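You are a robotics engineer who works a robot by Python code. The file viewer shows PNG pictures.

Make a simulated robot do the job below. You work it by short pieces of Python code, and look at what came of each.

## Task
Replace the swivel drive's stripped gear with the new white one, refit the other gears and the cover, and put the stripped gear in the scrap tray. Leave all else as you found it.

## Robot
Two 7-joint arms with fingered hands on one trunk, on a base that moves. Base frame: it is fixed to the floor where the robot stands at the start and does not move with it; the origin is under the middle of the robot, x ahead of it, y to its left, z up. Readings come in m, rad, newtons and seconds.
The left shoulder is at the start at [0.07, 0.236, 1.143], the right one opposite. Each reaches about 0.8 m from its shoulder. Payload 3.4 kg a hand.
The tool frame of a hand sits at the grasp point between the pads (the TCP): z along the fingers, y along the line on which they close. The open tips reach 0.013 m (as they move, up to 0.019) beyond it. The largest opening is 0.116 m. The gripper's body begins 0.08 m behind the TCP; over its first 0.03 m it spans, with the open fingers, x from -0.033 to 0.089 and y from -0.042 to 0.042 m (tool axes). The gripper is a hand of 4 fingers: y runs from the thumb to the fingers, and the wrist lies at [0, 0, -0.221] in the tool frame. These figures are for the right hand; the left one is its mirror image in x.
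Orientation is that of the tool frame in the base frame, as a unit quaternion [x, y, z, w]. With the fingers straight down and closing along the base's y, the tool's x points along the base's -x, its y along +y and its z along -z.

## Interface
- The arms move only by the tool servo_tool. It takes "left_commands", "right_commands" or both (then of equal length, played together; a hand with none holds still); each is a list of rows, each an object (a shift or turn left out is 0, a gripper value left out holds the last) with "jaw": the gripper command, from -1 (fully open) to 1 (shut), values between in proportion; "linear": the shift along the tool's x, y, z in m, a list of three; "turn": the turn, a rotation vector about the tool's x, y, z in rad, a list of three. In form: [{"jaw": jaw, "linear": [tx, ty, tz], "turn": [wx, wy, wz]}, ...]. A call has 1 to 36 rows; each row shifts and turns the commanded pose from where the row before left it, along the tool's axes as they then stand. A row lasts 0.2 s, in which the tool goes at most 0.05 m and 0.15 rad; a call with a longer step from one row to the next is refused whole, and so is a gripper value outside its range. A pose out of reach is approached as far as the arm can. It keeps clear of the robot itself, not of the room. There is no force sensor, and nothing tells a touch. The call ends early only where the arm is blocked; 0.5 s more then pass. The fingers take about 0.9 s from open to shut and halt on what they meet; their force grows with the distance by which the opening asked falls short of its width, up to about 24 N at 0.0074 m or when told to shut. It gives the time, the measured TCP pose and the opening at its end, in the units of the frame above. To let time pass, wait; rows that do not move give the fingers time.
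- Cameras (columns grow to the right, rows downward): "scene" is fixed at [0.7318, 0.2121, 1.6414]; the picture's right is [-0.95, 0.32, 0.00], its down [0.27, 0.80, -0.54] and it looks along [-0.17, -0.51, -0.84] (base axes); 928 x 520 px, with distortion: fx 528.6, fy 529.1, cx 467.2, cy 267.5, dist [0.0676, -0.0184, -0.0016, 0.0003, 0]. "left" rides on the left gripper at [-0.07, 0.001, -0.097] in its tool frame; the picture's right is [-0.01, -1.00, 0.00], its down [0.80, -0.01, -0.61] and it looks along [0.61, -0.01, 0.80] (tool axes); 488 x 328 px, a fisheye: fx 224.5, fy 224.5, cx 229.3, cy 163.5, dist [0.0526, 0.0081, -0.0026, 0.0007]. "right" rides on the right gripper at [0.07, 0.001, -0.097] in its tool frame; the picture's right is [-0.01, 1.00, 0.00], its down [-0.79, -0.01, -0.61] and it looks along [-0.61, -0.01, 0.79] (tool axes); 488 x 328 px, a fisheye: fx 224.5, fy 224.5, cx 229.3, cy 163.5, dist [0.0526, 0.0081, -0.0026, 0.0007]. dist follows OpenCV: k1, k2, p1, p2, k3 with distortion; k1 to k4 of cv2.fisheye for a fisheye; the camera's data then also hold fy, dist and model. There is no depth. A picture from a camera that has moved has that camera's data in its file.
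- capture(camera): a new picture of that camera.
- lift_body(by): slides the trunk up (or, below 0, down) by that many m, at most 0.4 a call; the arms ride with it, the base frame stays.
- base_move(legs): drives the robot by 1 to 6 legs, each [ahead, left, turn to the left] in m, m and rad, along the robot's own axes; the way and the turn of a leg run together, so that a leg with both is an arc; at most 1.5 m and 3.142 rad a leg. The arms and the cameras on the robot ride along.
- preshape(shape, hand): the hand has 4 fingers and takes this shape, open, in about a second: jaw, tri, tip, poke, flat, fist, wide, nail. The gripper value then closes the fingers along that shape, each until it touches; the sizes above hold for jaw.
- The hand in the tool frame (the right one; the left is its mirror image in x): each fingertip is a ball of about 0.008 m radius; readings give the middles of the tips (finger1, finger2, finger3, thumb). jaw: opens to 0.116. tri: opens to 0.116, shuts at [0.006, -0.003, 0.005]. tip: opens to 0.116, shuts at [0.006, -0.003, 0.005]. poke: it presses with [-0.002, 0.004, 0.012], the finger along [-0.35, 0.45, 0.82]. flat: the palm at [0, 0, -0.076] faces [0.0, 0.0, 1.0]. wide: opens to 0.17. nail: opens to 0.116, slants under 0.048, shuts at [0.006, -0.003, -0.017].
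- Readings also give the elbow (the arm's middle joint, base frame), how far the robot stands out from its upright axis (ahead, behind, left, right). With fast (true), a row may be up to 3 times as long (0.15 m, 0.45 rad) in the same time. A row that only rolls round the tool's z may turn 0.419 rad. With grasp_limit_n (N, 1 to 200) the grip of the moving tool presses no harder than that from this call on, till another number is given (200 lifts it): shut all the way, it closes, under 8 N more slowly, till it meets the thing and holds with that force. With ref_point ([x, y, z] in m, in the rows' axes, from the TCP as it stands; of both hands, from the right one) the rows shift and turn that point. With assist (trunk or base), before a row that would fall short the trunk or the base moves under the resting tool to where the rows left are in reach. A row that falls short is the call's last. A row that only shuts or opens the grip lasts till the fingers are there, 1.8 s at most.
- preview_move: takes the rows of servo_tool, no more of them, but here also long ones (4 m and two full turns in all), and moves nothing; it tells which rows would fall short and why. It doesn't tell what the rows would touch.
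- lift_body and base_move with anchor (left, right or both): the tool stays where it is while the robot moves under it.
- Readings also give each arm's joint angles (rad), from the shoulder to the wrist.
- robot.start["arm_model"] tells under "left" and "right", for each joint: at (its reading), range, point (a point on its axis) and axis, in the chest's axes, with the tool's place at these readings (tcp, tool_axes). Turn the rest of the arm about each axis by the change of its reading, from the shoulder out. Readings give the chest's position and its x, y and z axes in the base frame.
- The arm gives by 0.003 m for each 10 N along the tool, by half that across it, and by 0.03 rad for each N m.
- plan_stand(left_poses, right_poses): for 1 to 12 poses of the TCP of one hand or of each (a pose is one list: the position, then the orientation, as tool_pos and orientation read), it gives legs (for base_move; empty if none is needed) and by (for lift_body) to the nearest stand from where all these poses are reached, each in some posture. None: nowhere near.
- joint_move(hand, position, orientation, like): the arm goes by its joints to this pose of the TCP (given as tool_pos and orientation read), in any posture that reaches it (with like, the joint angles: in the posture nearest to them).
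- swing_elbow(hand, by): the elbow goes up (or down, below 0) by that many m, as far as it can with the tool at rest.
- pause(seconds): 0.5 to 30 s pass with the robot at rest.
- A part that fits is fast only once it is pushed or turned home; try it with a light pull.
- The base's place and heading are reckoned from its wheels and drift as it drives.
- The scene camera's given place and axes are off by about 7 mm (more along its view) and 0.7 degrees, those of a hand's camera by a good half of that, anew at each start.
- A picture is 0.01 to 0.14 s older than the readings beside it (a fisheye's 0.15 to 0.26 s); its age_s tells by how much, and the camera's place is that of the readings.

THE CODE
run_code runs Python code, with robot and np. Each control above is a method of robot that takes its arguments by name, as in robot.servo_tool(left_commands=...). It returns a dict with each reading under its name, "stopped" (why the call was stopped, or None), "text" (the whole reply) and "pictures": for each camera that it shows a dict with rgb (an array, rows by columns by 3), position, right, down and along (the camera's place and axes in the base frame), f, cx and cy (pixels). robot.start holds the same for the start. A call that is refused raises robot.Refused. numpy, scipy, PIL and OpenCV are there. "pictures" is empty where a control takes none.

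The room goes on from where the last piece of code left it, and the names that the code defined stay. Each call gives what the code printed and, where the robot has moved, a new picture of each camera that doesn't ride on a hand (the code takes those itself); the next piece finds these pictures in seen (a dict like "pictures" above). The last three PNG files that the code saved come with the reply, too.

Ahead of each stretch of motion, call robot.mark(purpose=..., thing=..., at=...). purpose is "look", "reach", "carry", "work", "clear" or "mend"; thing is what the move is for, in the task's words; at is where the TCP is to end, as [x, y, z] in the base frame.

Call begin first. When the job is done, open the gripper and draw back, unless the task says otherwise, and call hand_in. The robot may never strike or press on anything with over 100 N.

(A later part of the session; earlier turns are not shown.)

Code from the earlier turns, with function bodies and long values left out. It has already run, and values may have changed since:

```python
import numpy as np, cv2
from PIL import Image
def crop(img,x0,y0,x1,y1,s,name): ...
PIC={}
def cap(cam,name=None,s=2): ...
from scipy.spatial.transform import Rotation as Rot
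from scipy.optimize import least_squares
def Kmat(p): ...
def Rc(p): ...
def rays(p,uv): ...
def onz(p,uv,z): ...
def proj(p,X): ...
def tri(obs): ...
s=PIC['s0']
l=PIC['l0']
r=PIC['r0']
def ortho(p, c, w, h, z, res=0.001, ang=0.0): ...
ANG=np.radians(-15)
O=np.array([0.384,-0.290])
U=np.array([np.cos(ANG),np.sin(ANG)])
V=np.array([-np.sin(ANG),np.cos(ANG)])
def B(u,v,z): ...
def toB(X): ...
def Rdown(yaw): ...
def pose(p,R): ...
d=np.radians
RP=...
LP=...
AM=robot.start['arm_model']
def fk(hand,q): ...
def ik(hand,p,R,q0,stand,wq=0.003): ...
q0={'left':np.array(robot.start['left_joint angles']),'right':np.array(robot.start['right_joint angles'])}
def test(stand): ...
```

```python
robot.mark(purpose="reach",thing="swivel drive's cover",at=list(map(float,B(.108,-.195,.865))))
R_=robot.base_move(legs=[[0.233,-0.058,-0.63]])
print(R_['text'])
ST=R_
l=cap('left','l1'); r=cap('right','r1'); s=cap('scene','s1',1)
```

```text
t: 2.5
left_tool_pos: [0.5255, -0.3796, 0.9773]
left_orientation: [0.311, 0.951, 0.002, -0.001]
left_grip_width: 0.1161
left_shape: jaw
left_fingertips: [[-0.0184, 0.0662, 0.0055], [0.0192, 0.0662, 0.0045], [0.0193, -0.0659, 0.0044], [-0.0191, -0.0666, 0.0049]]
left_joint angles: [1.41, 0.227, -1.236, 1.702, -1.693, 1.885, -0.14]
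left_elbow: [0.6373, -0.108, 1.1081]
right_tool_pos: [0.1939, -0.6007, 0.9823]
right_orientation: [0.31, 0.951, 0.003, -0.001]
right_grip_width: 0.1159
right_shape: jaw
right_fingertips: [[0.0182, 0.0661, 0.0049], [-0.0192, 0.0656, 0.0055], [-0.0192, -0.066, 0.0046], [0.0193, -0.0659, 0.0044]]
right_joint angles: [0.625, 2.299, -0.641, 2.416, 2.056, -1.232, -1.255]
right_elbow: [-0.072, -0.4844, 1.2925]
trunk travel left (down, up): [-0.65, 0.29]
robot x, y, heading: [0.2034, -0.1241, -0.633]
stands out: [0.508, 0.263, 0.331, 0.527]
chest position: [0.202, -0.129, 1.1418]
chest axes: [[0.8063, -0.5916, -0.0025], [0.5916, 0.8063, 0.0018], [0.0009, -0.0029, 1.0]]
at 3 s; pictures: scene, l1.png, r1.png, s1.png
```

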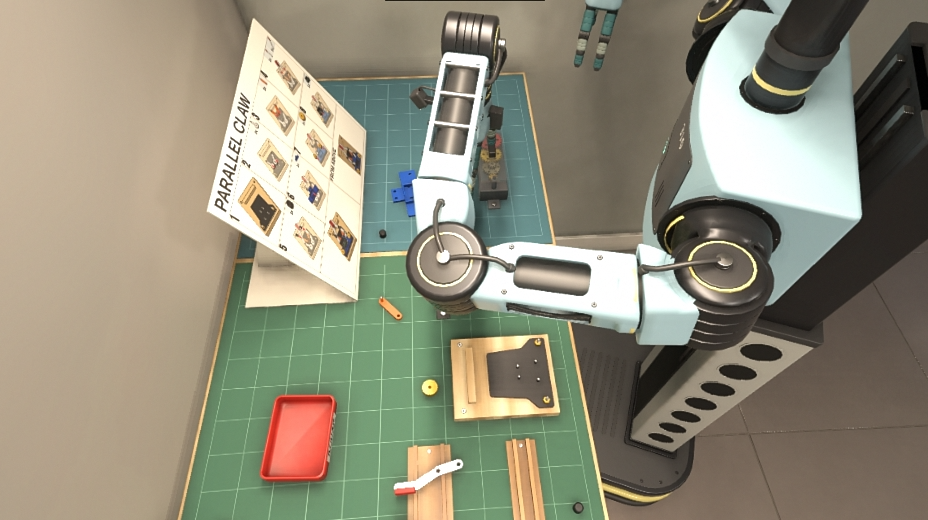

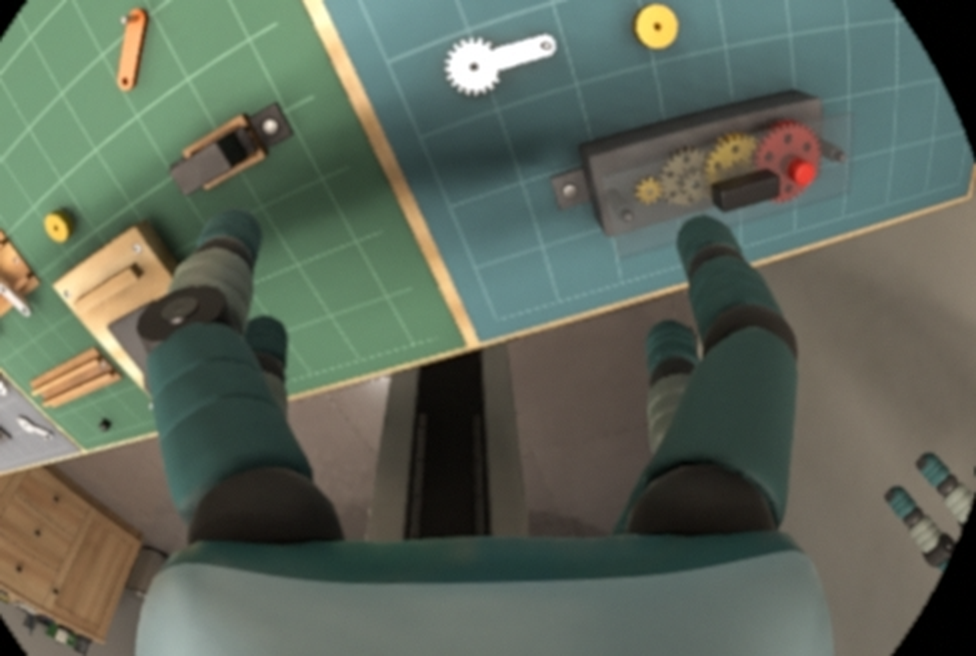

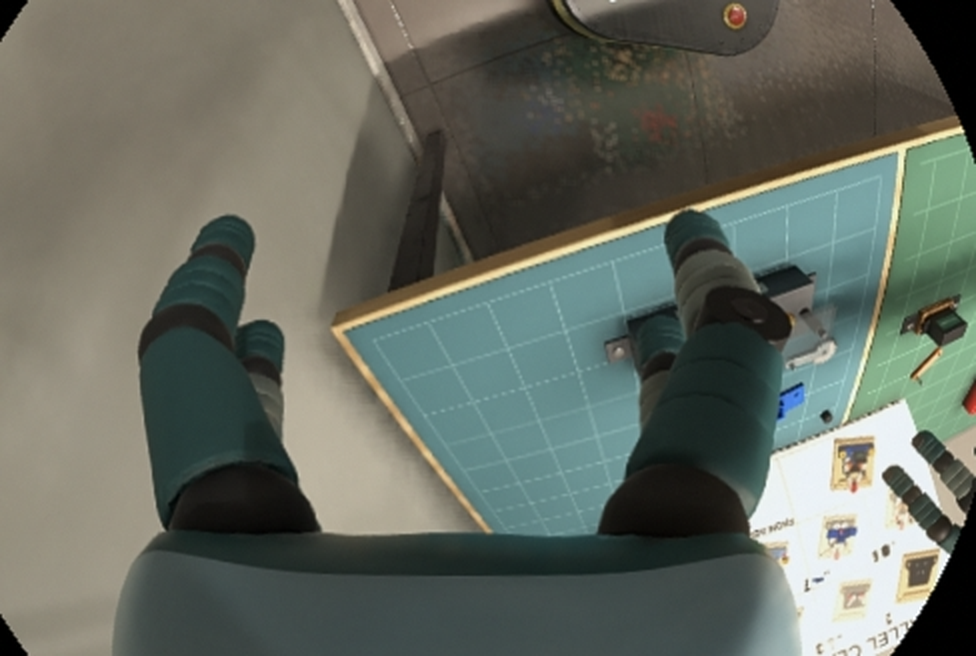

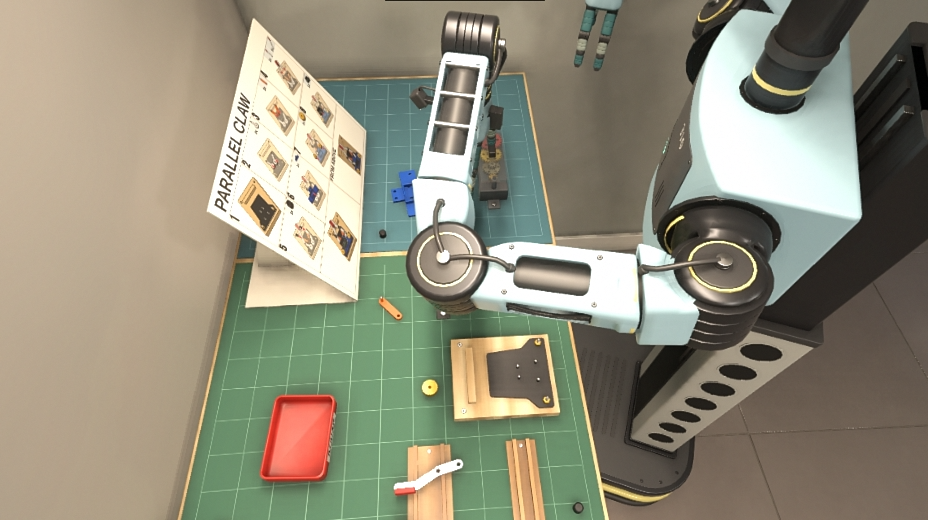

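```python
def stack(cam,n=6):
    ps=[robot.capture(camera=cam)['pictures'][cam] for _ in range(n)]
    p=dict(ps[-1]); p['rgb']=np.clip(np.mean([q['rgb'].astype(float) for q in ps],0)+.5,0,255).astype(np.uint8); return p
l=PIC['l1']=stack('left')
crop(l['rgb'],265,30,440,140,8,'a.png')
Image.fromarray(ortho(l,B(.108,-.19,0),0.26,0.13,0.83,0.0002,ANG)).save('b.png')
```

```text
at 3 s; pictures: a.png, b.png
```

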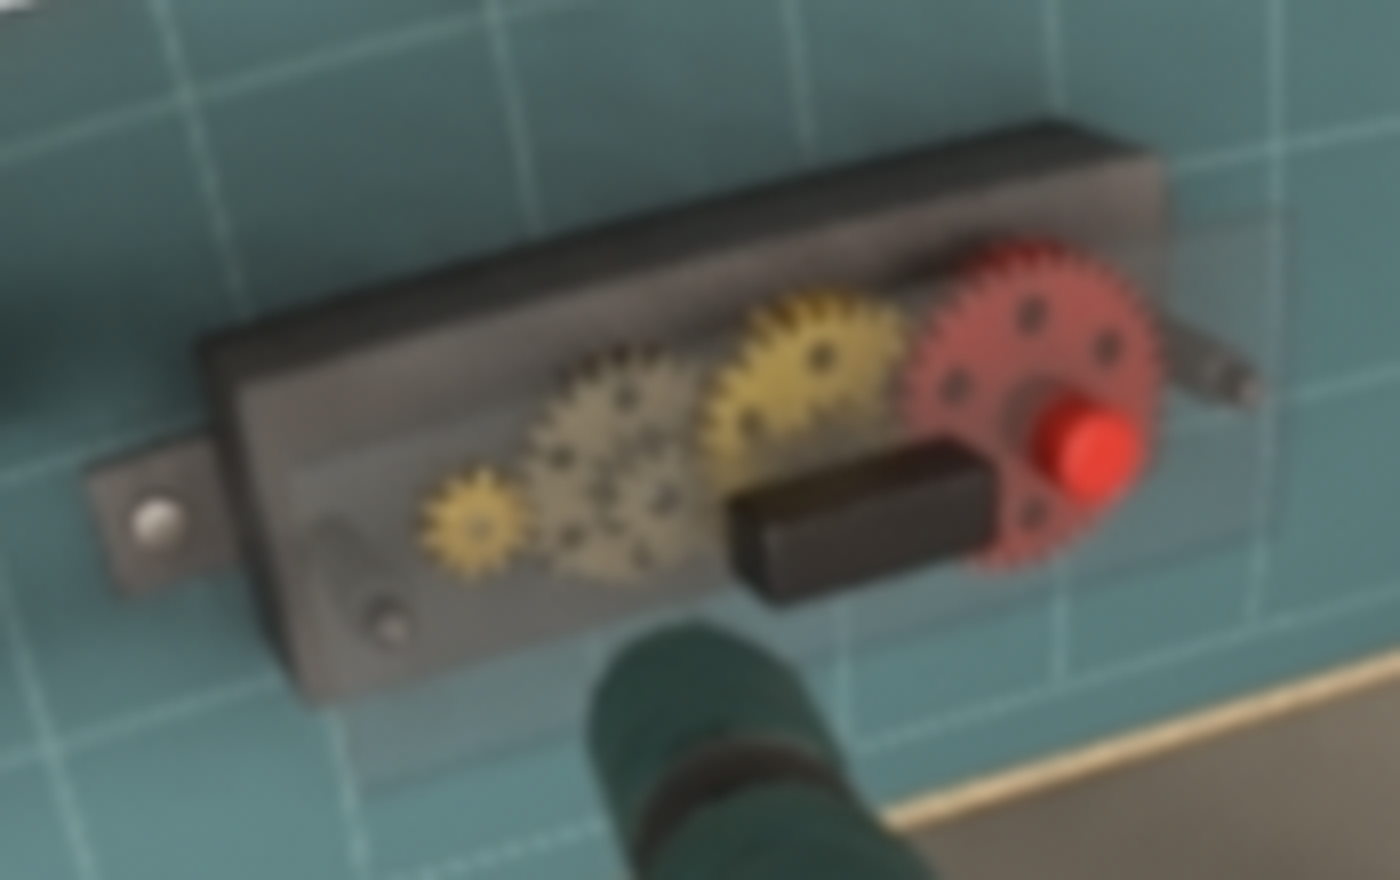

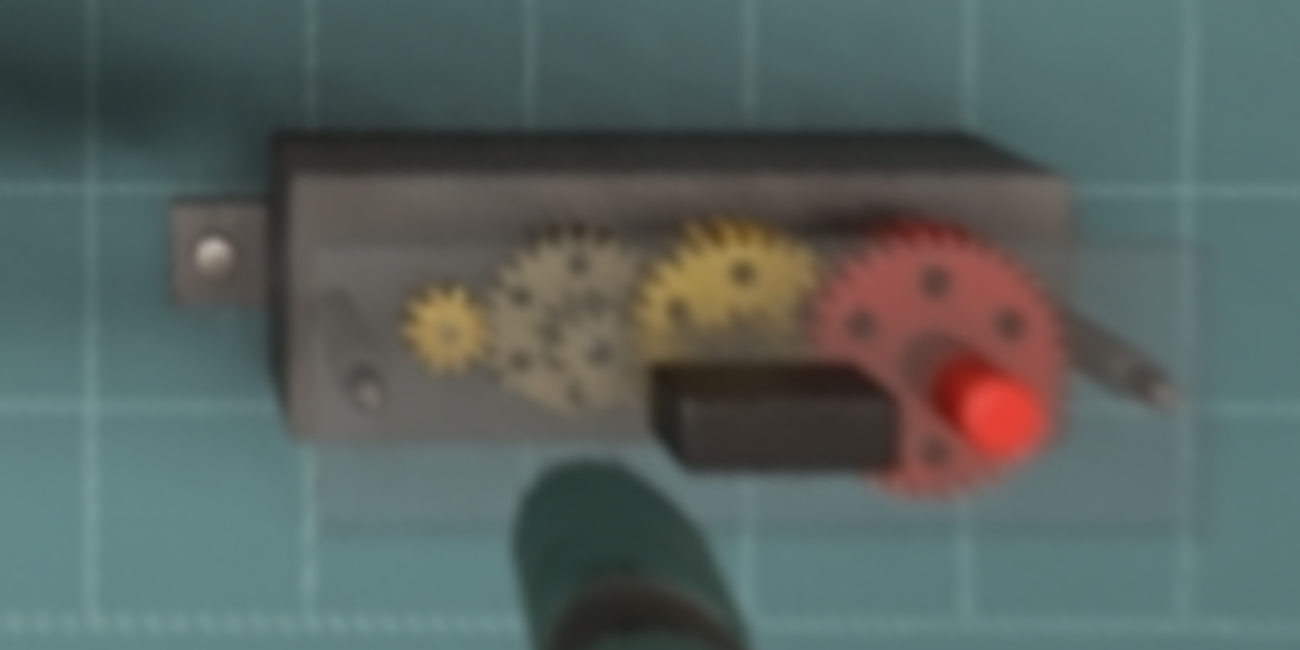

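```python
from scipy.ndimage import map_coordinates, gaussian_filter, gaussian_filter1d
print(ST['left_orientation'],ST['left_tool_pos'],l['position'],l['right'])
def T_(R,p): T=np.eye(4);T[:3,:3]=R;T[:3,3]=p;return T
def Tv(x): return T_(Rot.from_rotvec(x[3:6]).as_matrix(),x[:3])
def vT(T): return np.r_[T[:3,3],Rot.from_matrix(T[:3,:3]).as_rotvec()]
inv=np.linalg.inv
def Tcam(p): return T_(Rc(p),p['position'])
def withT(p,T):
    q=dict(p); q['position']=T[:3,3].copy(); q['right']=T[:3,0].copy(); q['down']=T[:3,1].copy(); q['along']=T[:3,2].copy(); return q
TBM=T_(Rot.from_euler('z',ANG).as_matrix(),B(0.02,-0.027,0.797))   # mat frame in base
GB={'g':0.071}
def gridlines(mats=('b','g')):
    L=[]
    if 'b' in mats:
        for k in range(10): L.append((np.array([0,-0.05*k,0]),np.array([1.,0,0]),0.0,0.33 if k<7 else 0.5,'bv'))
        for k in range(7): L.append((np.array([0.05*k,0,0]),np.array([0,-1.,0]),0.0,0.45,'bu'))
    if 'g' in mats:
        for k in range(10): L.append((np.array([0,GB['g']+0.05*k,0]),np.array([1.,0,0]),0.0,0.33 if k<2 else 0.5,'gv'))
        for k in range(7): L.append((np.array([0.05*k,GB['g'],0]),np.array([0,1.,0]),-0.015,0.47,'gu'))
    return L
def ridges(p,L,W=4,step=0.003):
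    img=p['rgb'].astype(float); g=gaussian_filter(img.mean(2),0.6); H_,W_=g.shape; out=[]
    t=np.arange(-W-4,W+4.01,0.25)
    for li,(o,dv,a,b,kind) in enumerate(L):
        ss=np.arange(a,b,step); ss=ss[np.abs((ss+0.025)%0.05-0.025)>0.005]
        X=o+ss[:,None]*dv; uv=proj(p,X); uv2=proj(p,X+dv*0.001); tg=uv2-uv; nl=np.linalg.norm(tg,axis=1); tg/=nl[:,None]; n=np.c_[-tg[:,1],tg[:,0]]
        c=(X-p['position'])@Rc(p); last=None
        for i in range(len(ss)):
            if c[i,2]<0.45*np.linalg.norm(c[i]) or not(10<uv[i,0]<W_-10 and 6<uv[i,1]<H_-6): continue
            if last is not None and np.linalg.norm(uv[i]-last)<2.5: continue
            last=uv[i]
            prof=0
            for k in (-1.5,0,1.5):
                P=uv[i]+t[:,None]*n[i]+k*tg[i]; prof=prof+map_coordinates(g,[P[:,1],P[:,0]],order=1,mode='nearest')/3
            rs=prof[16:-16]-0.5*(prof[4:-28]+prof[28:-4]); j=np.argmax(rs)
            if j==0 or j==len(rs)-1 or rs[j]<0.035*prof[16+j]: continue
            dd=0.5*(rs[j-1]-rs[j+1])/(rs[j-1]-2*rs[j]+rs[j+1]); q=uv[i]+(t[16+j]+dd*0.25)*n[i]
            c1,c2=[img[int(np.clip(round(z[1]),0,H_-1)),int(np.clip(round(z[0]),0,W_-1))] for z in (q+3.5*n[i],q-3.5*n[i])]
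            if np.abs(c1-c2).max()>0.12*c1.mean()+3: continue
            cm=(c1+c2)/2
            if kind[0]!='y' and not(cm[1]>1.1*cm[0] and cm.mean()>55): continue
            out.append((li,q[0],q[1]))
    return np.array(out)
def lineres(T,dc,Lo,Ld,f):
    dw=dc@T[:3,:3].T; n=np.cross(Lo-T[:3,3],Ld); n/=np.linalg.norm(n,axis=1)[:,None]
    return f*(dw*n).sum(1)
def fitgrid(p,T0,mats=('b',),Ws=(7,4,2.5,2),show=None):
    T=T0.copy(); L=gridlines(mats)
    for W in Ws:
        q=withT(p,T); Rg=ridges(q,L,W)
        dc=rays(withT(p,np.eye(4)),Rg[:,1:]); Lo=np.array([L[int(i)][0] for i in Rg[:,0]]); Ld=np.array([L[int(i)][1] for i in Rg[:,0]])
        o=least_squares(lambda x:lineres(T@Tv(x),dc,Lo,Ld,p['f']),np.zeros(6),loss='cauchy',f_scale=max(0.25,W/8),x_scale=[.001]*3+[.005]*3)
        T=T@Tv(o.x)
    res=o.fun; ok=np.abs(res)<0.7
    if show:
        im=cv2.resize(p['rgb'],None,fx=3,fy=3,interpolation=cv2.INTER_CUBIC)
        for (li,x,y),k in zip(Rg,ok): cv2.circle(im,(int(x*3+1.5),int(y*3+1.5)),1,(255,255,0) if k else (255,0,0),-1)
        Image.fromarray(im).save(show)
    return T,dict(dc=dc[ok],Lo=Lo[ok],Ld=Ld[ok],n=ok.sum(),rms=res[ok].std(),kind=[L[int(i)][4] for i in Rg[ok,0]])
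FIT={}
for n,sh in (('l1','a.png'),('r0','b.png'),('r1',None),('s0','c.png')):
    p=PIC[n]; T,info=fitgrid(p,inv(TBM)@Tcam(p),show=sh,Ws=(9,6,4,2.5,2)); FIT[n]=(T,info)
    print(n,info['n'],info['rms'],'cam in mat',T[:3,3],'mat in base',vT(Tcam(p)@inv(T)))
print(vT(TBM))
```

```text
[0.311, 0.951, 0.002, -0.001] [0.5255, -0.3796, 0.9773] [ 0.5822 -0.4212  1.0739] [-0.5841 -0.8117 -0.0036]
l1 343 0.11589412924169473 cam in mat [ 0.2051 -0.0473  0.2775] mat in base [ 0.3987 -0.3233  0.7945 -0.0033 -0.0085 -0.2633]
r0 357 0.14553682348023497 cam in mat [-0.1673 -0.1149  0.2849] mat in base [ 0.3956 -0.3152  0.7944  0.0016  0.0051 -0.2517]
r1 430 0.11792997868817352 cam in mat [-0.1881 -0.2964  0.2846] mat in base [ 0.3958 -0.3183  0.7965  0.0064  0.0043 -0.2542]
s0 611 0.23672256039717982 cam in mat [0.1854 0.586  0.8205] mat in base [ 0.4074 -0.3073  0.8192  0.0005 -0.0058 -0.2587]
[ 0.3963 -0.3213  0.797   0.      0.     -0.2618]
at 3 s; pictures: a.png, b.png
```

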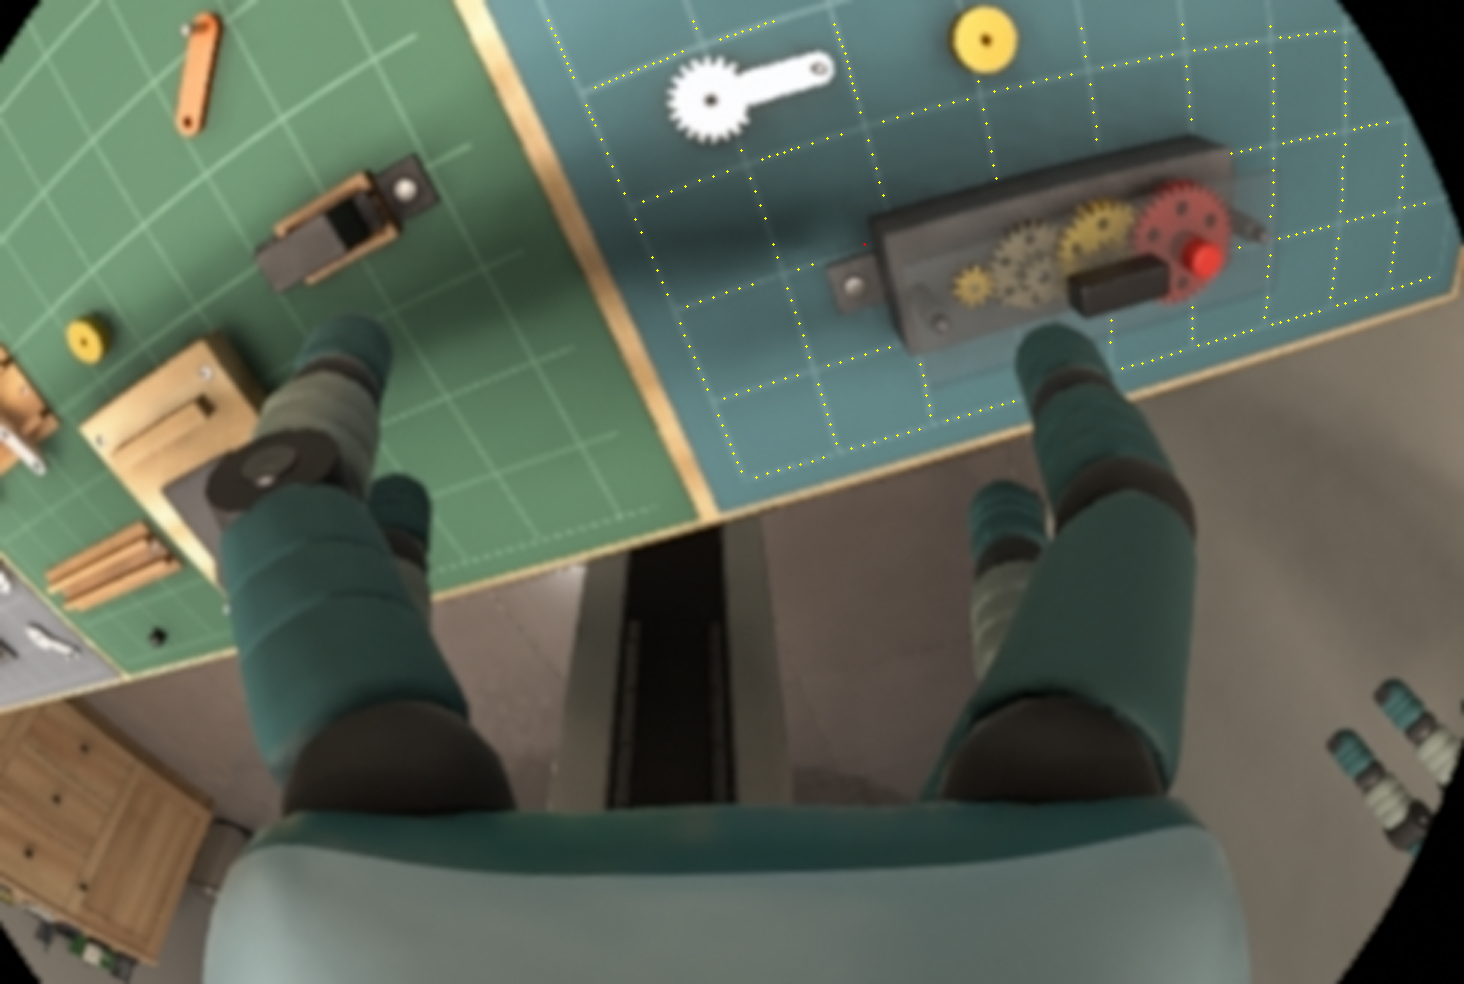

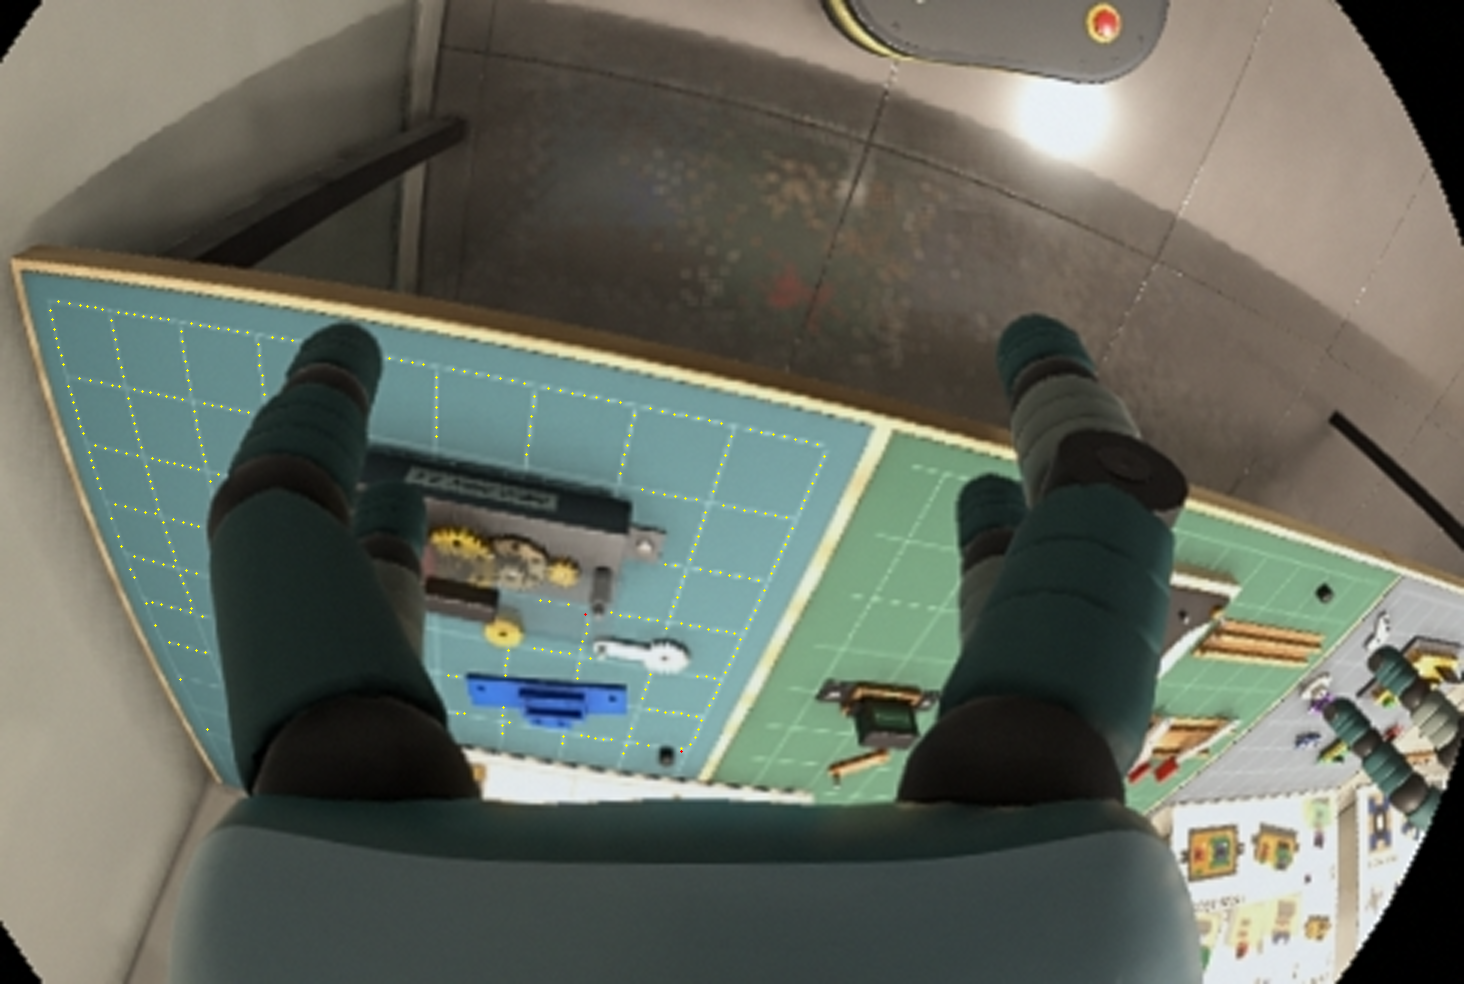

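```python
def matpic(n): return withT(PIC[n],FIT[n][0])
for n in ('l1','s0','r0'):
    q=matpic(n); L=gridlines(('g',)); Rg=ridges(q,L,3); X=onz(q,Rg[:,1:],0)
    db=[X[i,1]-L[int(Rg[i,0])][0][1] for i in range(len(Rg)) if L[int(Rg[i,0])][4]=='gv']
    da=[X[i,0]-L[int(Rg[i,0])][0][0] for i in range(len(Rg)) if L[int(Rg[i,0])][4]=='gu']
    print(n,len(db),np.median(db),len(da),np.median(da))
l=matpic('l1'); r=matpic('r0'); s=matpic('s0')
fs=lambda x,y:(370+(x+.5)/6-.5,100+(y+.5)/6-.5); fr=lambda x,y:(100+(x+.5)/7-.5,130+(y+.5)/7-.5); fl=lambda x,y:(265+(x+.5)/8-.5,30+(y+.5)/8-.5)
for n,obs in [('pinion',[(s,fs(735,458)),(r,fr(612,430)),(l,fl(480,527))]),('beige top',[(s,fs(735,382)),(r,fr(497,430)),(l,fl(662,497))]),
  ('postL tip',[(s,fs(748,470)),(r,fr(695,522)),(l,fl(393,627))]),('postR tip',[(s,fs(711,146)),(l,fl(1248,392))]),
  ('red top',[(s,fs(718,204)),(l,fl(1098,455))]),('box NL',[(s,fs(828,542)),(r,fr(765,335)),(l,fl(312,708))]),('box FL',[(s,fs(657,552)),(l,fl(238,388))]),('box FR',[(s,fs(637,203)),(l,fl(1162,156))]),
  ('handle NL',[(s,fs(752,314)),(r,fr(460,502)),(l,fl(780,607))]),('handle FL',[(s,fs(718,314)),(r,fr(452,540)),(l,fl(762,527))]),('handle FR',[(s,fs(708,238)),(l,fl(992,465))]),('handle NR',[(s,fs(745,237)),(l,fl(998,538))]),
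  ('handle base NL',[(s,fs(752,343)),(r,fr(464,462))]),('handle base FL',[(s,fs(716,343)),(l,fl(727,495))]),
  ('red hole far',[(s,fs(670,242)),(l,fl(1033,315))]),('red hole near',[(s,fs(765,239)),(l,fl(1035,515))]),('yellow hole far',[(s,fs(682,326)),(l,fl(822,355))]),('yellow hole near',[(s,fs(768,321)),(r,fr(366,357))]),
  ('beige hole near',[(s,fs(770,400)),(r,fr(501,365)),(l,fl(641,553))]),('beige hole far',[(s,fs(692,405)),(l,fl(628,395))]),('screw',[(s,fs(743,628)),(r,fr(803,363)),(l,fl(157,521))])]:
    X,e=tri(obs); print(n,np.round(X*1000,1),e)
```

```text
l1 144 -0.0010379144570071691 168 -0.00011477910457850099
s0 379 -0.0014429590667915937 293 -9.608024491991607e-05
r0 54 -0.00047687665089730935 88 -0.00017232029038491414
pinion [  86.2 -120.4   37.6] [array([0.3, 0.1]), array([-0.2,  0.2]), array([-0.1, -0.4])]
beige top [  85.4 -146.    45.1] [array([-0.2,  0.4]), array([-0.7,  0.2]), array([-0.3,  0.7])]
postL tip [ 85.9 -98.6  58.7] [array([-0.2, -0.9]), array([ 0.4, -0.6]), array([-0.9, -0.3])]
postR tip [  85.4 -242.    59. ] [array([-0. ,  0.1]), array([0.1, 0.1])]
red top [  86.2 -206.9   66.6] [array([ 0. , -0.1]), array([-0.2, -0.1])]
box NL [ 58.4 -91.5  27.7] [array([0.1, 0.1]), array([-0.2,  0.1]), array([-0.1,  0.1])]
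box FL [113.9 -91.1  27.9] [array([ 0.3, -0.2]), array([-0.4, -0.5])]
box FR [ 109.1 -257.7   19.3] [array([-0.1,  0.3]), array([0.4, 0.3])]
handle NL [  80.  -149.3   72.8] [array([0.2, 0.3]), array([-1.1,  0.5]), array([-1.1,  0.1])]
handle FL [  91.6 -149.2   72.8] [array([-0.1,  0.5]), array([-0.3,  0.2]), array([0.5, 0.4])]
handle FR [  91.8 -185.1   72.2] [array([-0. ,  0.1]), array([0.1, 0.1])]
handle NR [  79.1 -187.7   69.6] [array([ 0., -0.]), array([-0., -0.])]
handle base NL [  79.9 -149.2   60.5] [array([-0., -0.]), array([ 0., -0.])]
handle base FL [  91.6 -149.8   60.5] [array([-0.,  0.]), array([0.1, 0.1])]
red hole far [ 101.7 -207.5   49.9] [array([ 0.1, -0.1]), array([-0.2, -0.1])]
red hole near [  69.3 -208.    49.2] [array([ 0.1, -0.2]), array([-0.3, -0.2])]
yellow hole far [ 100.1 -175.8   42.4] [array([-0.,  0.]), array([0., 0.])]
yellow hole near [  71.3 -174.8   44.1] [array([-0., -0.]), array([ 0.1, -0. ])]
beige hole near [  73.2 -146.3   36.5] [array([-0.2,  0.1]), array([ 0.2, -0.1]), array([0.4, 0.2])]
beige hole far [  98.7 -147.2   35.1] [array([ 0., -0.]), array([-0.1, -0.1])]
screw [ 86.3 -77.9   3. ] [array([ 0. , -0.1]), array([ 0.2, -0. ]), array([ 0.1, -0.2])]
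at 3 s; pictures: none, as the robot has not moved
```

```python
GB['g']=0.070
def Ttool_read(res,h): return T_(Rot.from_quat(res[h+'_orientation']).as_matrix(),res[h+'_tool_pos'])
NOM={}
for h,names in (('left',[('l0',robot.start),('l1',ST)]),('right',[('r0',robot.start),('r1',ST)])):
    xs=[inv(Ttool_read(res,h))@Tcam(PIC[n]) for n,res in names]
    for x in xs: print(h,x[:3,3],x[:3,:3].T.ravel())
    NOM[h]=xs[0]@Tv(vT(inv(xs[0])@xs[1])/2)
def tipview(n,h,tips,name,T=None,s=8):
    p=withT(PIC[n],NOM[h] if T is None else T); tiles=[]
    for c in tips:
        c=np.array(c); dv=c-p['position']; D=np.linalg.norm(dv); dv/=D
        e1=np.cross(dv,p['down']); e1/=np.linalg.norm(e1); e2=np.cross(dv,e1); a=np.linspace(0,2*np.pi,60)
        ring=proj(p,c+0.008*(np.cos(a)[:,None]*e1+np.sin(a)[:,None]*e2)); u=np.round(proj(p,c)).astype(int)
        x0,y0=u[0]-24,u[1]-24; t=cv2.resize(p['rgb'][y0:y0+48,x0:x0+48],None,fx=s,fy=s,interpolation=cv2.INTER_CUBIC)
        t=np.clip(255*(t/255.)**0.7,0,255).astype(np.uint8)
        for q in ring: cv2.circle(t,(int((q[0]-x0+.5)*s),int((q[1]-y0+.5)*s)),1,(255,255,0),-1)
        tiles.append(t)
    return np.hstack(tiles)
JT=[[0.019,0.066,0.005],[-0.019,0.066,0.005],[-0.019,-0.066,0.005],[0.019,-0.066,0.005]]
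Image.fromarray(np.vstack([tipview('l0','left',JT,0),tipview('r1','right',JT,0),tipview('r0','right',JT,0)])).save('a.png')
```

```text
left [-0.0689  0.0005 -0.0964] [-0.0092 -1.     -0.001   0.7969 -0.0067 -0.6041  0.6041 -0.0064  0.7969]
left [-0.07    0.0002 -0.0968] [-0.0084 -1.      0.0004  0.7964 -0.007  -0.6047  0.6047 -0.0048  0.7964]
right [ 0.0699  0.0002 -0.0969] [-0.0094  1.     -0.0007 -0.7944 -0.0079 -0.6074 -0.6074 -0.0052  0.7944]
right [ 0.0679  0.0019 -0.0977] [-0.0107  0.9999  0.0016 -0.7943 -0.0075 -0.6074 -0.6074 -0.0078  0.7944]
at 3 s; pictures: a.png
```

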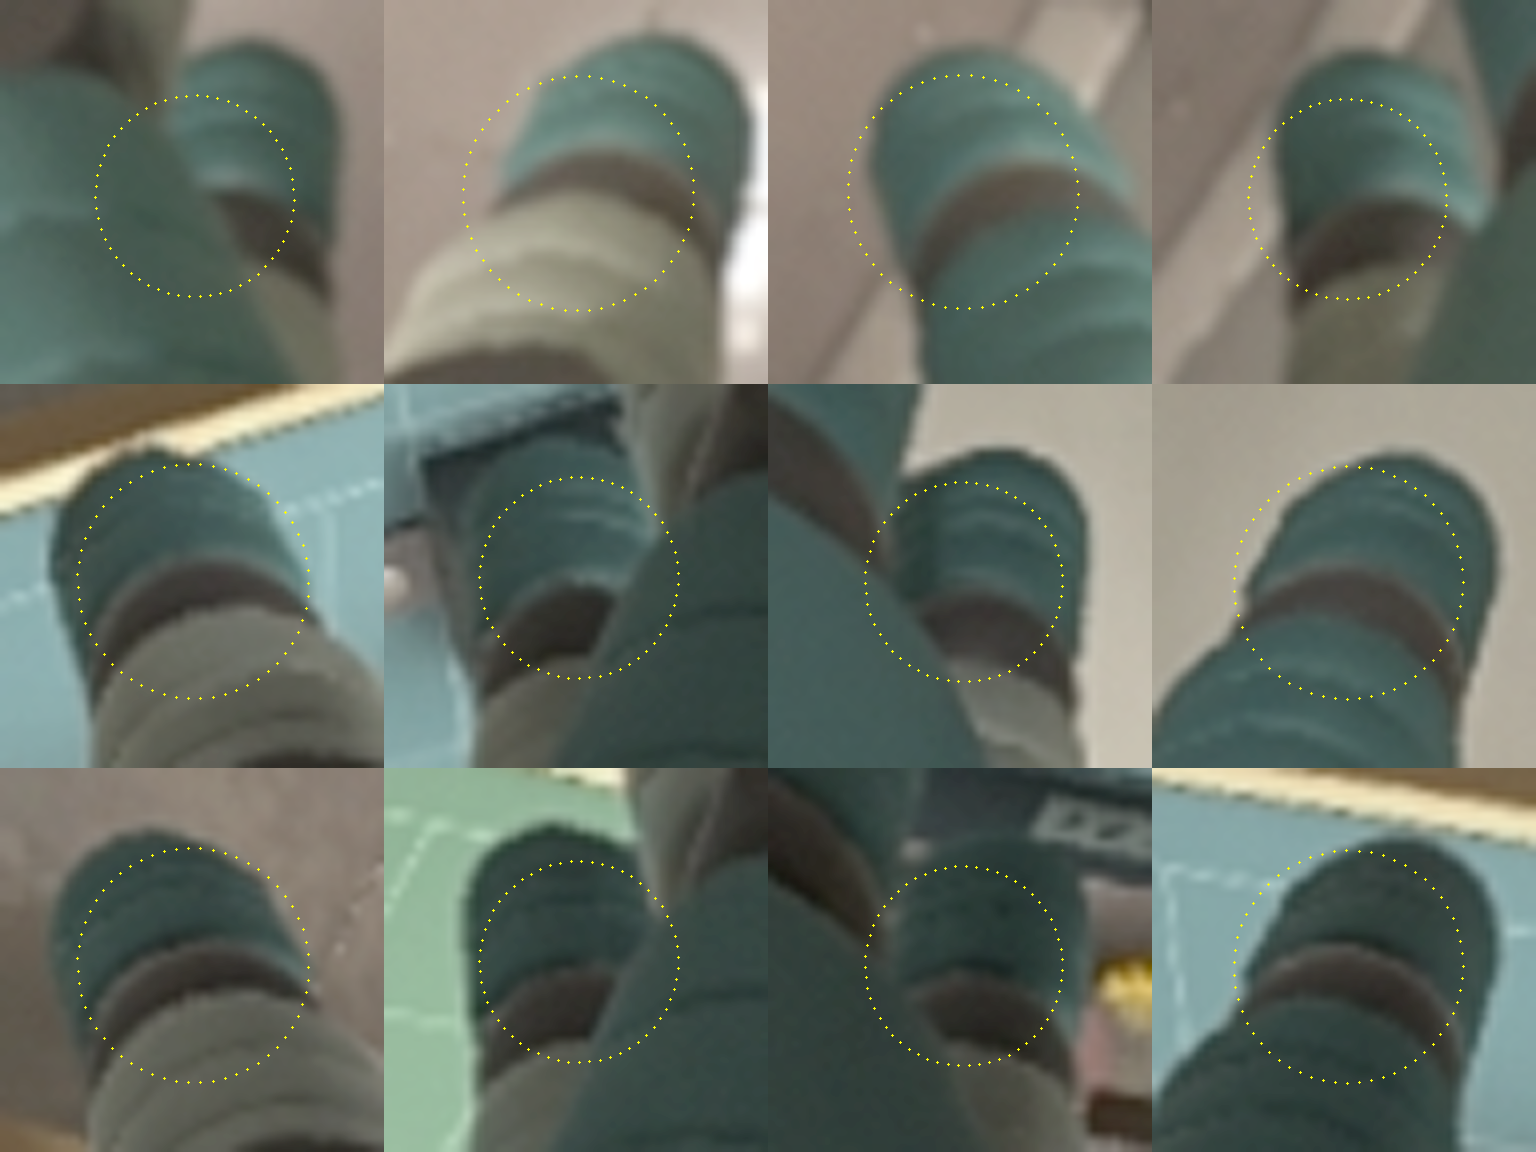

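```python
RD={}
def grab(cam,name,n=5):
    rs=[robot.capture(camera=cam) for _ in range(n)]
    p=dict(rs[-1]['pictures'][cam]); p['rgb']=np.clip(np.mean([q['pictures'][cam]['rgb'].astype(float) for q in rs[1:]],0)+.5,0,255).astype(np.uint8)
    p['cam']=cam; PIC[name]=p; RD[name]={k:v for k,v in rs[-1].items() if k!='pictures'}; return p
p=grab('right','r1'); print(RD['r1'])
p=grab('left','l1')
def tipfit(n,u0,r0,a0,a1):
    p=withT(PIC[n],np.eye(4)); img=gaussian_filter(p['rgb'].astype(float),(0.5,0.5,0)); pts=[]
    for a in np.radians(np.linspace(a0,a1,25)):
        t=np.arange(r0-4,r0+4,0.2); P=np.array(u0)+t[:,None]*np.array([np.cos(a),-np.sin(a)])
        pr=np.stack([map_coordinates(img[...,k],[P[:,1],P[:,0]],order=3) for k in range(3)],1)
        gr=np.linalg.norm(np.gradient(pr,axis=0),axis=1); pts.append(P[np.argmax(gr)])
    dd=rays(p,pts)
    def f(x): c=np.r_[x[:2],1]; c=c/np.linalg.norm(c); return 224.5*(np.arccos(dd@c)-x[2])
    c=rays(p,[u0])[0]; o=least_squares(f,np.r_[c[:2]/c[2],r0/224.5],loss='cauchy',f_scale=0.3)
    c=np.r_[o.x[:2],1]; c/=np.linalg.norm(c); return c,o.x[2],np.median(np.abs(o.fun))
for n,h,items in [('l0','left',[(1,(116.5,117),12.5,-10,150),(2,(352,121),12.5,35,190),(0,(131.5,169),11,0,140),(3,(335,171),11,40,185)]),
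                  ('r1','right',[(3,(114,120),12.5,-10,150),(2,(130,170.5),11,0,120)]),('r0','right',[(0,(346,117),12.5,35,190),(1,(330,168.5),11,60,185)])]:
    for k,u0,r0,a0,a1 in items:
        c,ang,e=tipfit(n,u0,r0,a0,a1); dv=NOM[h][:3,:3]@c; o=NOM[h][:3,3]
        X=o+dv*(JT[k][1]-o[1])/dv[1]; D=np.linalg.norm(X-o)
        print(n,k,'dir',dv,'at nominal y',np.round(X*1000,1),'radius %.1f'%(np.sin(ang)*D*1000),'err %.2f'%e)
```

```text
{'stopped': None, 'text': 'taken', 'taken': ''}
l0 1 dir [0.3701 0.4672 0.803 ] at nominal y [-17.5  66.   16.2] radius 8.0 err 0.09
l0 2 dir [ 0.3656 -0.5106  0.7782] at nominal y [-21.9 -66.    4.6] radius 7.6 err 0.12
l0 0 dir [0.572  0.4122 0.7092] at nominal y [21.6 66.  16.3] radius 8.0 err 0.07
l0 3 dir [ 0.5639 -0.4522  0.691 ] at nominal y [ 13.3 -66.    4.8] radius 7.6 err 0.11
r1 3 dir [-0.3744 -0.4872  0.789 ] at nominal y [ 17.4 -66.   11.3] radius 7.9 err 0.10
r1 2 dir [-0.5708 -0.4286  0.7003] at nominal y [-20.4 -66.   12.2] radius 7.7 err 0.09
r0 0 dir [-0.3734  0.4788  0.7946] at nominal y [18.2 66.  10.5] radius 7.7 err 0.13
r0 1 dir [-0.5722  0.4226  0.7028] at nominal y [-19.1  66.   10.7] radius 7.7 err 0.11
at 3 s; pictures: none, as the robot has not moved
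```

```python
for n,mats in (('l1',('b','g')),('r0',('b','g')),('r1',('b','g')),('s0',('b','g')),('l0',('b','g'))):
    p=PIC[n]; T0=FIT[n][0] if n in FIT else inv(Tcam(PIC['l1'])@inv(FIT['l1'][0]))@Tcam(p)
    T,info=fitgrid(p,T0,mats,Ws=(5,3,2,2)); FIT[n]=(T,info)
    print(n,info['n'],round(info['rms'],3),'cam in mat',T[:3,3],'mat in base',vT(Tcam(p)@inv(T)))
def ringdraw(p,cs,x0,y0,w,h,s,rad=0.008,col=(255,255,0),t=None):
    if t is None:
        t=cv2.resize(p['rgb'][y0:y0+h,x0:x0+w],None,fx=s,fy=s,interpolation=cv2.INTER_CUBIC)
    for c in cs:
        c=np.array(c); dv=c-p['position']; dv/=np.linalg.norm(dv); e1=np.cross(dv,p['down']); e1/=np.linalg.norm(e1); e2=np.cross(dv,e1); a=np.linspace(0,2*np.pi,40)
        for q in proj(p,c+rad*(np.cos(a)[:,None]*e1+np.sin(a)[:,None]*e2)): cv2.circle(t,(int((q[0]-x0+.5)*s),int((q[1]-y0+.5)*s)),1,col,-1)
    return t
s=matpic('s0'); Tt=FIT['r0'][0]@inv(NOM['right'])
tp=lambda T,z,dy=0:[(T@np.r_[c[0]-0.0007,c[1]+dy,z,1])[:3] for c in JT]
t=ringdraw(s,tp(Tt,0.011),565,70,90,100,10); t=ringdraw(s,tp(Tt,0.005),565,70,90,100,10,col=(255,0,0),t=t); Image.fromarray(t).save('a.png')
Tt=FIT['l0'][0]@inv(NOM['left'])
t=ringdraw(s,tp(Tt,0.011,0.0035),625,330,80,75,10); t=ringdraw(s,tp(Tt,0.005,0.0035),625,330,80,75,10,col=(255,0,0),t=t); Image.fromarray(t).save('b.png')
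```

```text
l1 650 0.112 cam in mat [ 0.2049 -0.0473  0.2776] mat in base [ 0.3986 -0.3233  0.7945 -0.0032 -0.0077 -0.2631]
r0 499 0.157 cam in mat [-0.1669 -0.1144  0.2848] mat in base [ 0.3953 -0.3152  0.7947  0.0025  0.0047 -0.2507]
r1 513 0.129 cam in mat [-0.1881 -0.2961  0.2844] mat in base [ 0.3957 -0.3183  0.7967  0.0069  0.0045 -0.2539]
s0 1280 0.233 cam in mat [0.1866 0.5865 0.8215] mat in base [ 0.4071 -0.308   0.8181 -0.     -0.0069 -0.2585]
l0 224 0.091 cam in mat [0.0053 0.3184 0.2772] mat in base [ 0.3972 -0.3194  0.7955  0.0003 -0.0111 -0.2585]
at 3 s; pictures: a.png, b.png
```

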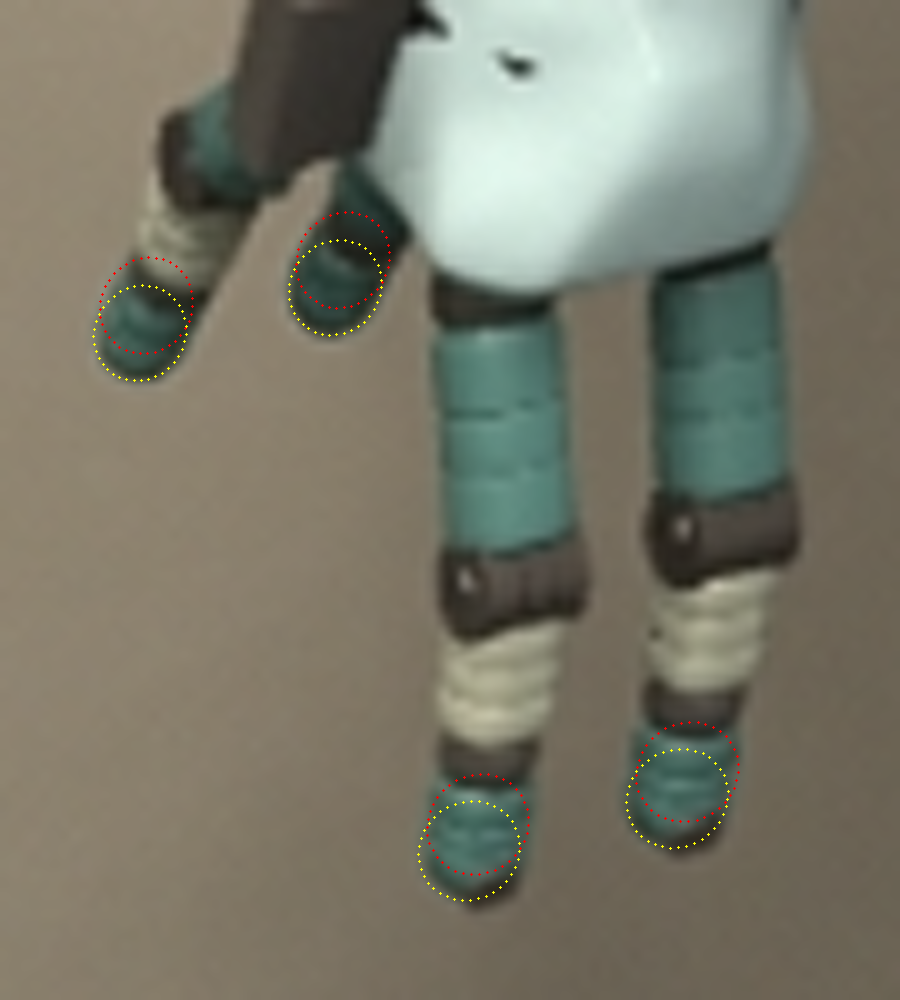

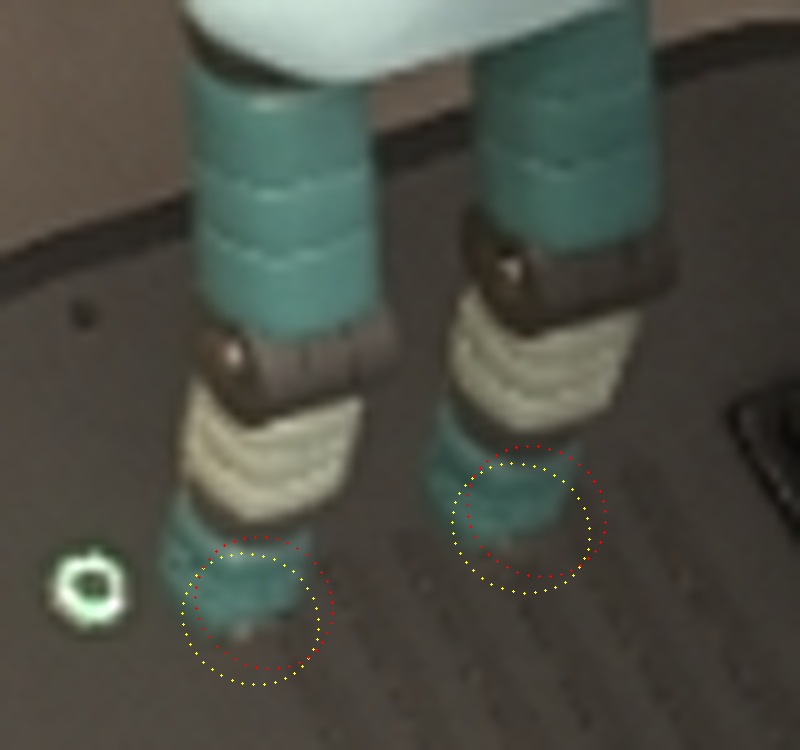

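```python
print('right cam in s0',proj(s,FIT['r0'][0][:3,3]),'left cam in s1',proj(s,FIT['l1'][0][:3,3]))
Tt=FIT['r0'][0]@inv(NOM['right'])
for z in (-0.08,-0.1,-0.12):
    print(z,proj(s,(Tt@np.r_[-0.06,0,z,1])[:3]),proj(s,(Tt@np.r_[-0.04,0.02,z,1])[:3]))
crop(PIC['s0']['rgb'],560,0,700,170,6,'a.png'); crop(PIC['s1']['rgb'],390,0,540,170,6,'b.png')
TBM=T_(Rot.from_euler('z',-0.2585).as_matrix(),[0.397,-0.321,0.7955])
def M(a,b,z,yaw):  # tool pose in base from mat coords; yaw (deg) relative to the mat
    return TBM@T_(Rdown(d(yaw)),[a,b,z])
def jw(w): return float(np.clip(1-w/0.058,-1,1))
def interp(Ta,Tb,t):
    rv=Rot.from_matrix(Ta[:3,:3].T@Tb[:3,:3]).as_rotvec()
    return T_(Ta[:3,:3]@Rot.from_rotvec(rv*t).as_matrix(),Ta[:3,3]*(1-t)+Tb[:3,3]*t)
def curve(Ts,n=None,vmax=0.04,wmax=0.14,rnd=0.02,ease=2.0):
    # dense polyline, rounded corners, eased ends
    P=[Ts[0]];c=[0.]
    for a,b in zip(Ts[:-1],Ts[1:]):
        cost=max(np.linalg.norm(a[:3,3]-b[:3,3])/vmax,Rot.from_matrix(a[:3,:3].T@b[:3,:3]).magnitude()/wmax,1e-3)
        m=max(2,int(cost*40)); c0=c[-1]
        for k in range(1,m+1): P.append(interp(a,b,k/m)); c.append(c0+cost*k/m)
    c=np.array(c); pos=np.array([p[:3,3] for p in P])
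    if rnd>0 and len(Ts)>2:
        w=int(min(rnd/vmax*40,len(P)//3))
        if w>0:
            ext=np.r_[2*pos[0]-pos[w:0:-1],pos,2*pos[-1]-pos[-2:-w-2:-1]]
            pos=np.stack([np.convolve(ext[:,k],np.ones(2*w+1)/(2*w+1),'valid') for k in range(3)],1)
    N=n or int(np.ceil(c[-1]+ease)); e=min(ease,N/2)
    tt=np.linspace(0,N,2001); v=np.minimum(1,np.minimum(tt,N-tt)/max(e,1e-6)); S=np.cumsum(v); S=(S-S[0])/(S[-1]-S[0])*c[-1]
    out=[]
    for k in range(1,N+1):
        sk=np.interp(k,tt,S); i=min(np.searchsorted(c,sk,'right')-1,len(c)-2); f=(sk-c[i])/(c[i+1]-c[i])
        out.append(interp(T_(P[i][:3,:3],pos[i]),T_(P[i+1][:3,:3],pos[i+1]),f))
    return out
def torows(T0,Ts,j0=None,j1=None,span=(0,1)):
    rows=[];Tp=T0
    for k,T in enumerate(Ts):
        x=vT(inv(Tp)@T); row={'linear':[float(v) for v in x[:3]],'turn':[float(v) for v in x[3:]]}
        if j1 is not None:
            f=np.clip(((k+1)/len(Ts)-span[0])/(span[1]-span[0]),0,1); row['jaw']=float(j0+(j1-j0)*f)
        rows.append(row); Tp=T
    return rows
def now(h): return Tcam(robot.capture(camera=h)['pictures'][h])@inv(NOM[h])
TL=now('left');TR=now('right')
cl=curve([TL,M(0.09,0.05,0.13,90)]); N=len(cl)
cr=curve([TR,M(0.06,-0.19,0.16,-80),M(0.0858,-0.168,0.125,-90)],n=N)
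rl=torows(TL,cl,-1,jw(0.05)); rr=torows(TR,cr,-1,jw(0.05))
print(N,robot.preview_move(left_commands=rl,right_commands=rr)['text'])
```

```text
right cam in s0 [661.8795  62.3266] left cam in s1 [425.4971 106.1902]
-0.08 [583.4008  88.7451] [600.6843  94.2726]
-0.1 [586.0379  77.8232] [603.7208  83.3781]
-0.12 [588.7972  66.4083] [606.899   71.9879]
16 every row is in reach
left fingertips at the last pose, as now bent (base frame): [[0.437, -0.258, 0.921], [0.427, -0.295, 0.921], [0.555, -0.329, 0.921], [0.564, -0.292, 0.921]]
right fingertips at the last pose, as now bent (base frame): [[0.505, -0.502, 0.916], [0.495, -0.539, 0.916], [0.368, -0.505, 0.916], [0.378, -0.468, 0.916]]
at 3 s; pictures: scene, a.png, b.png
```

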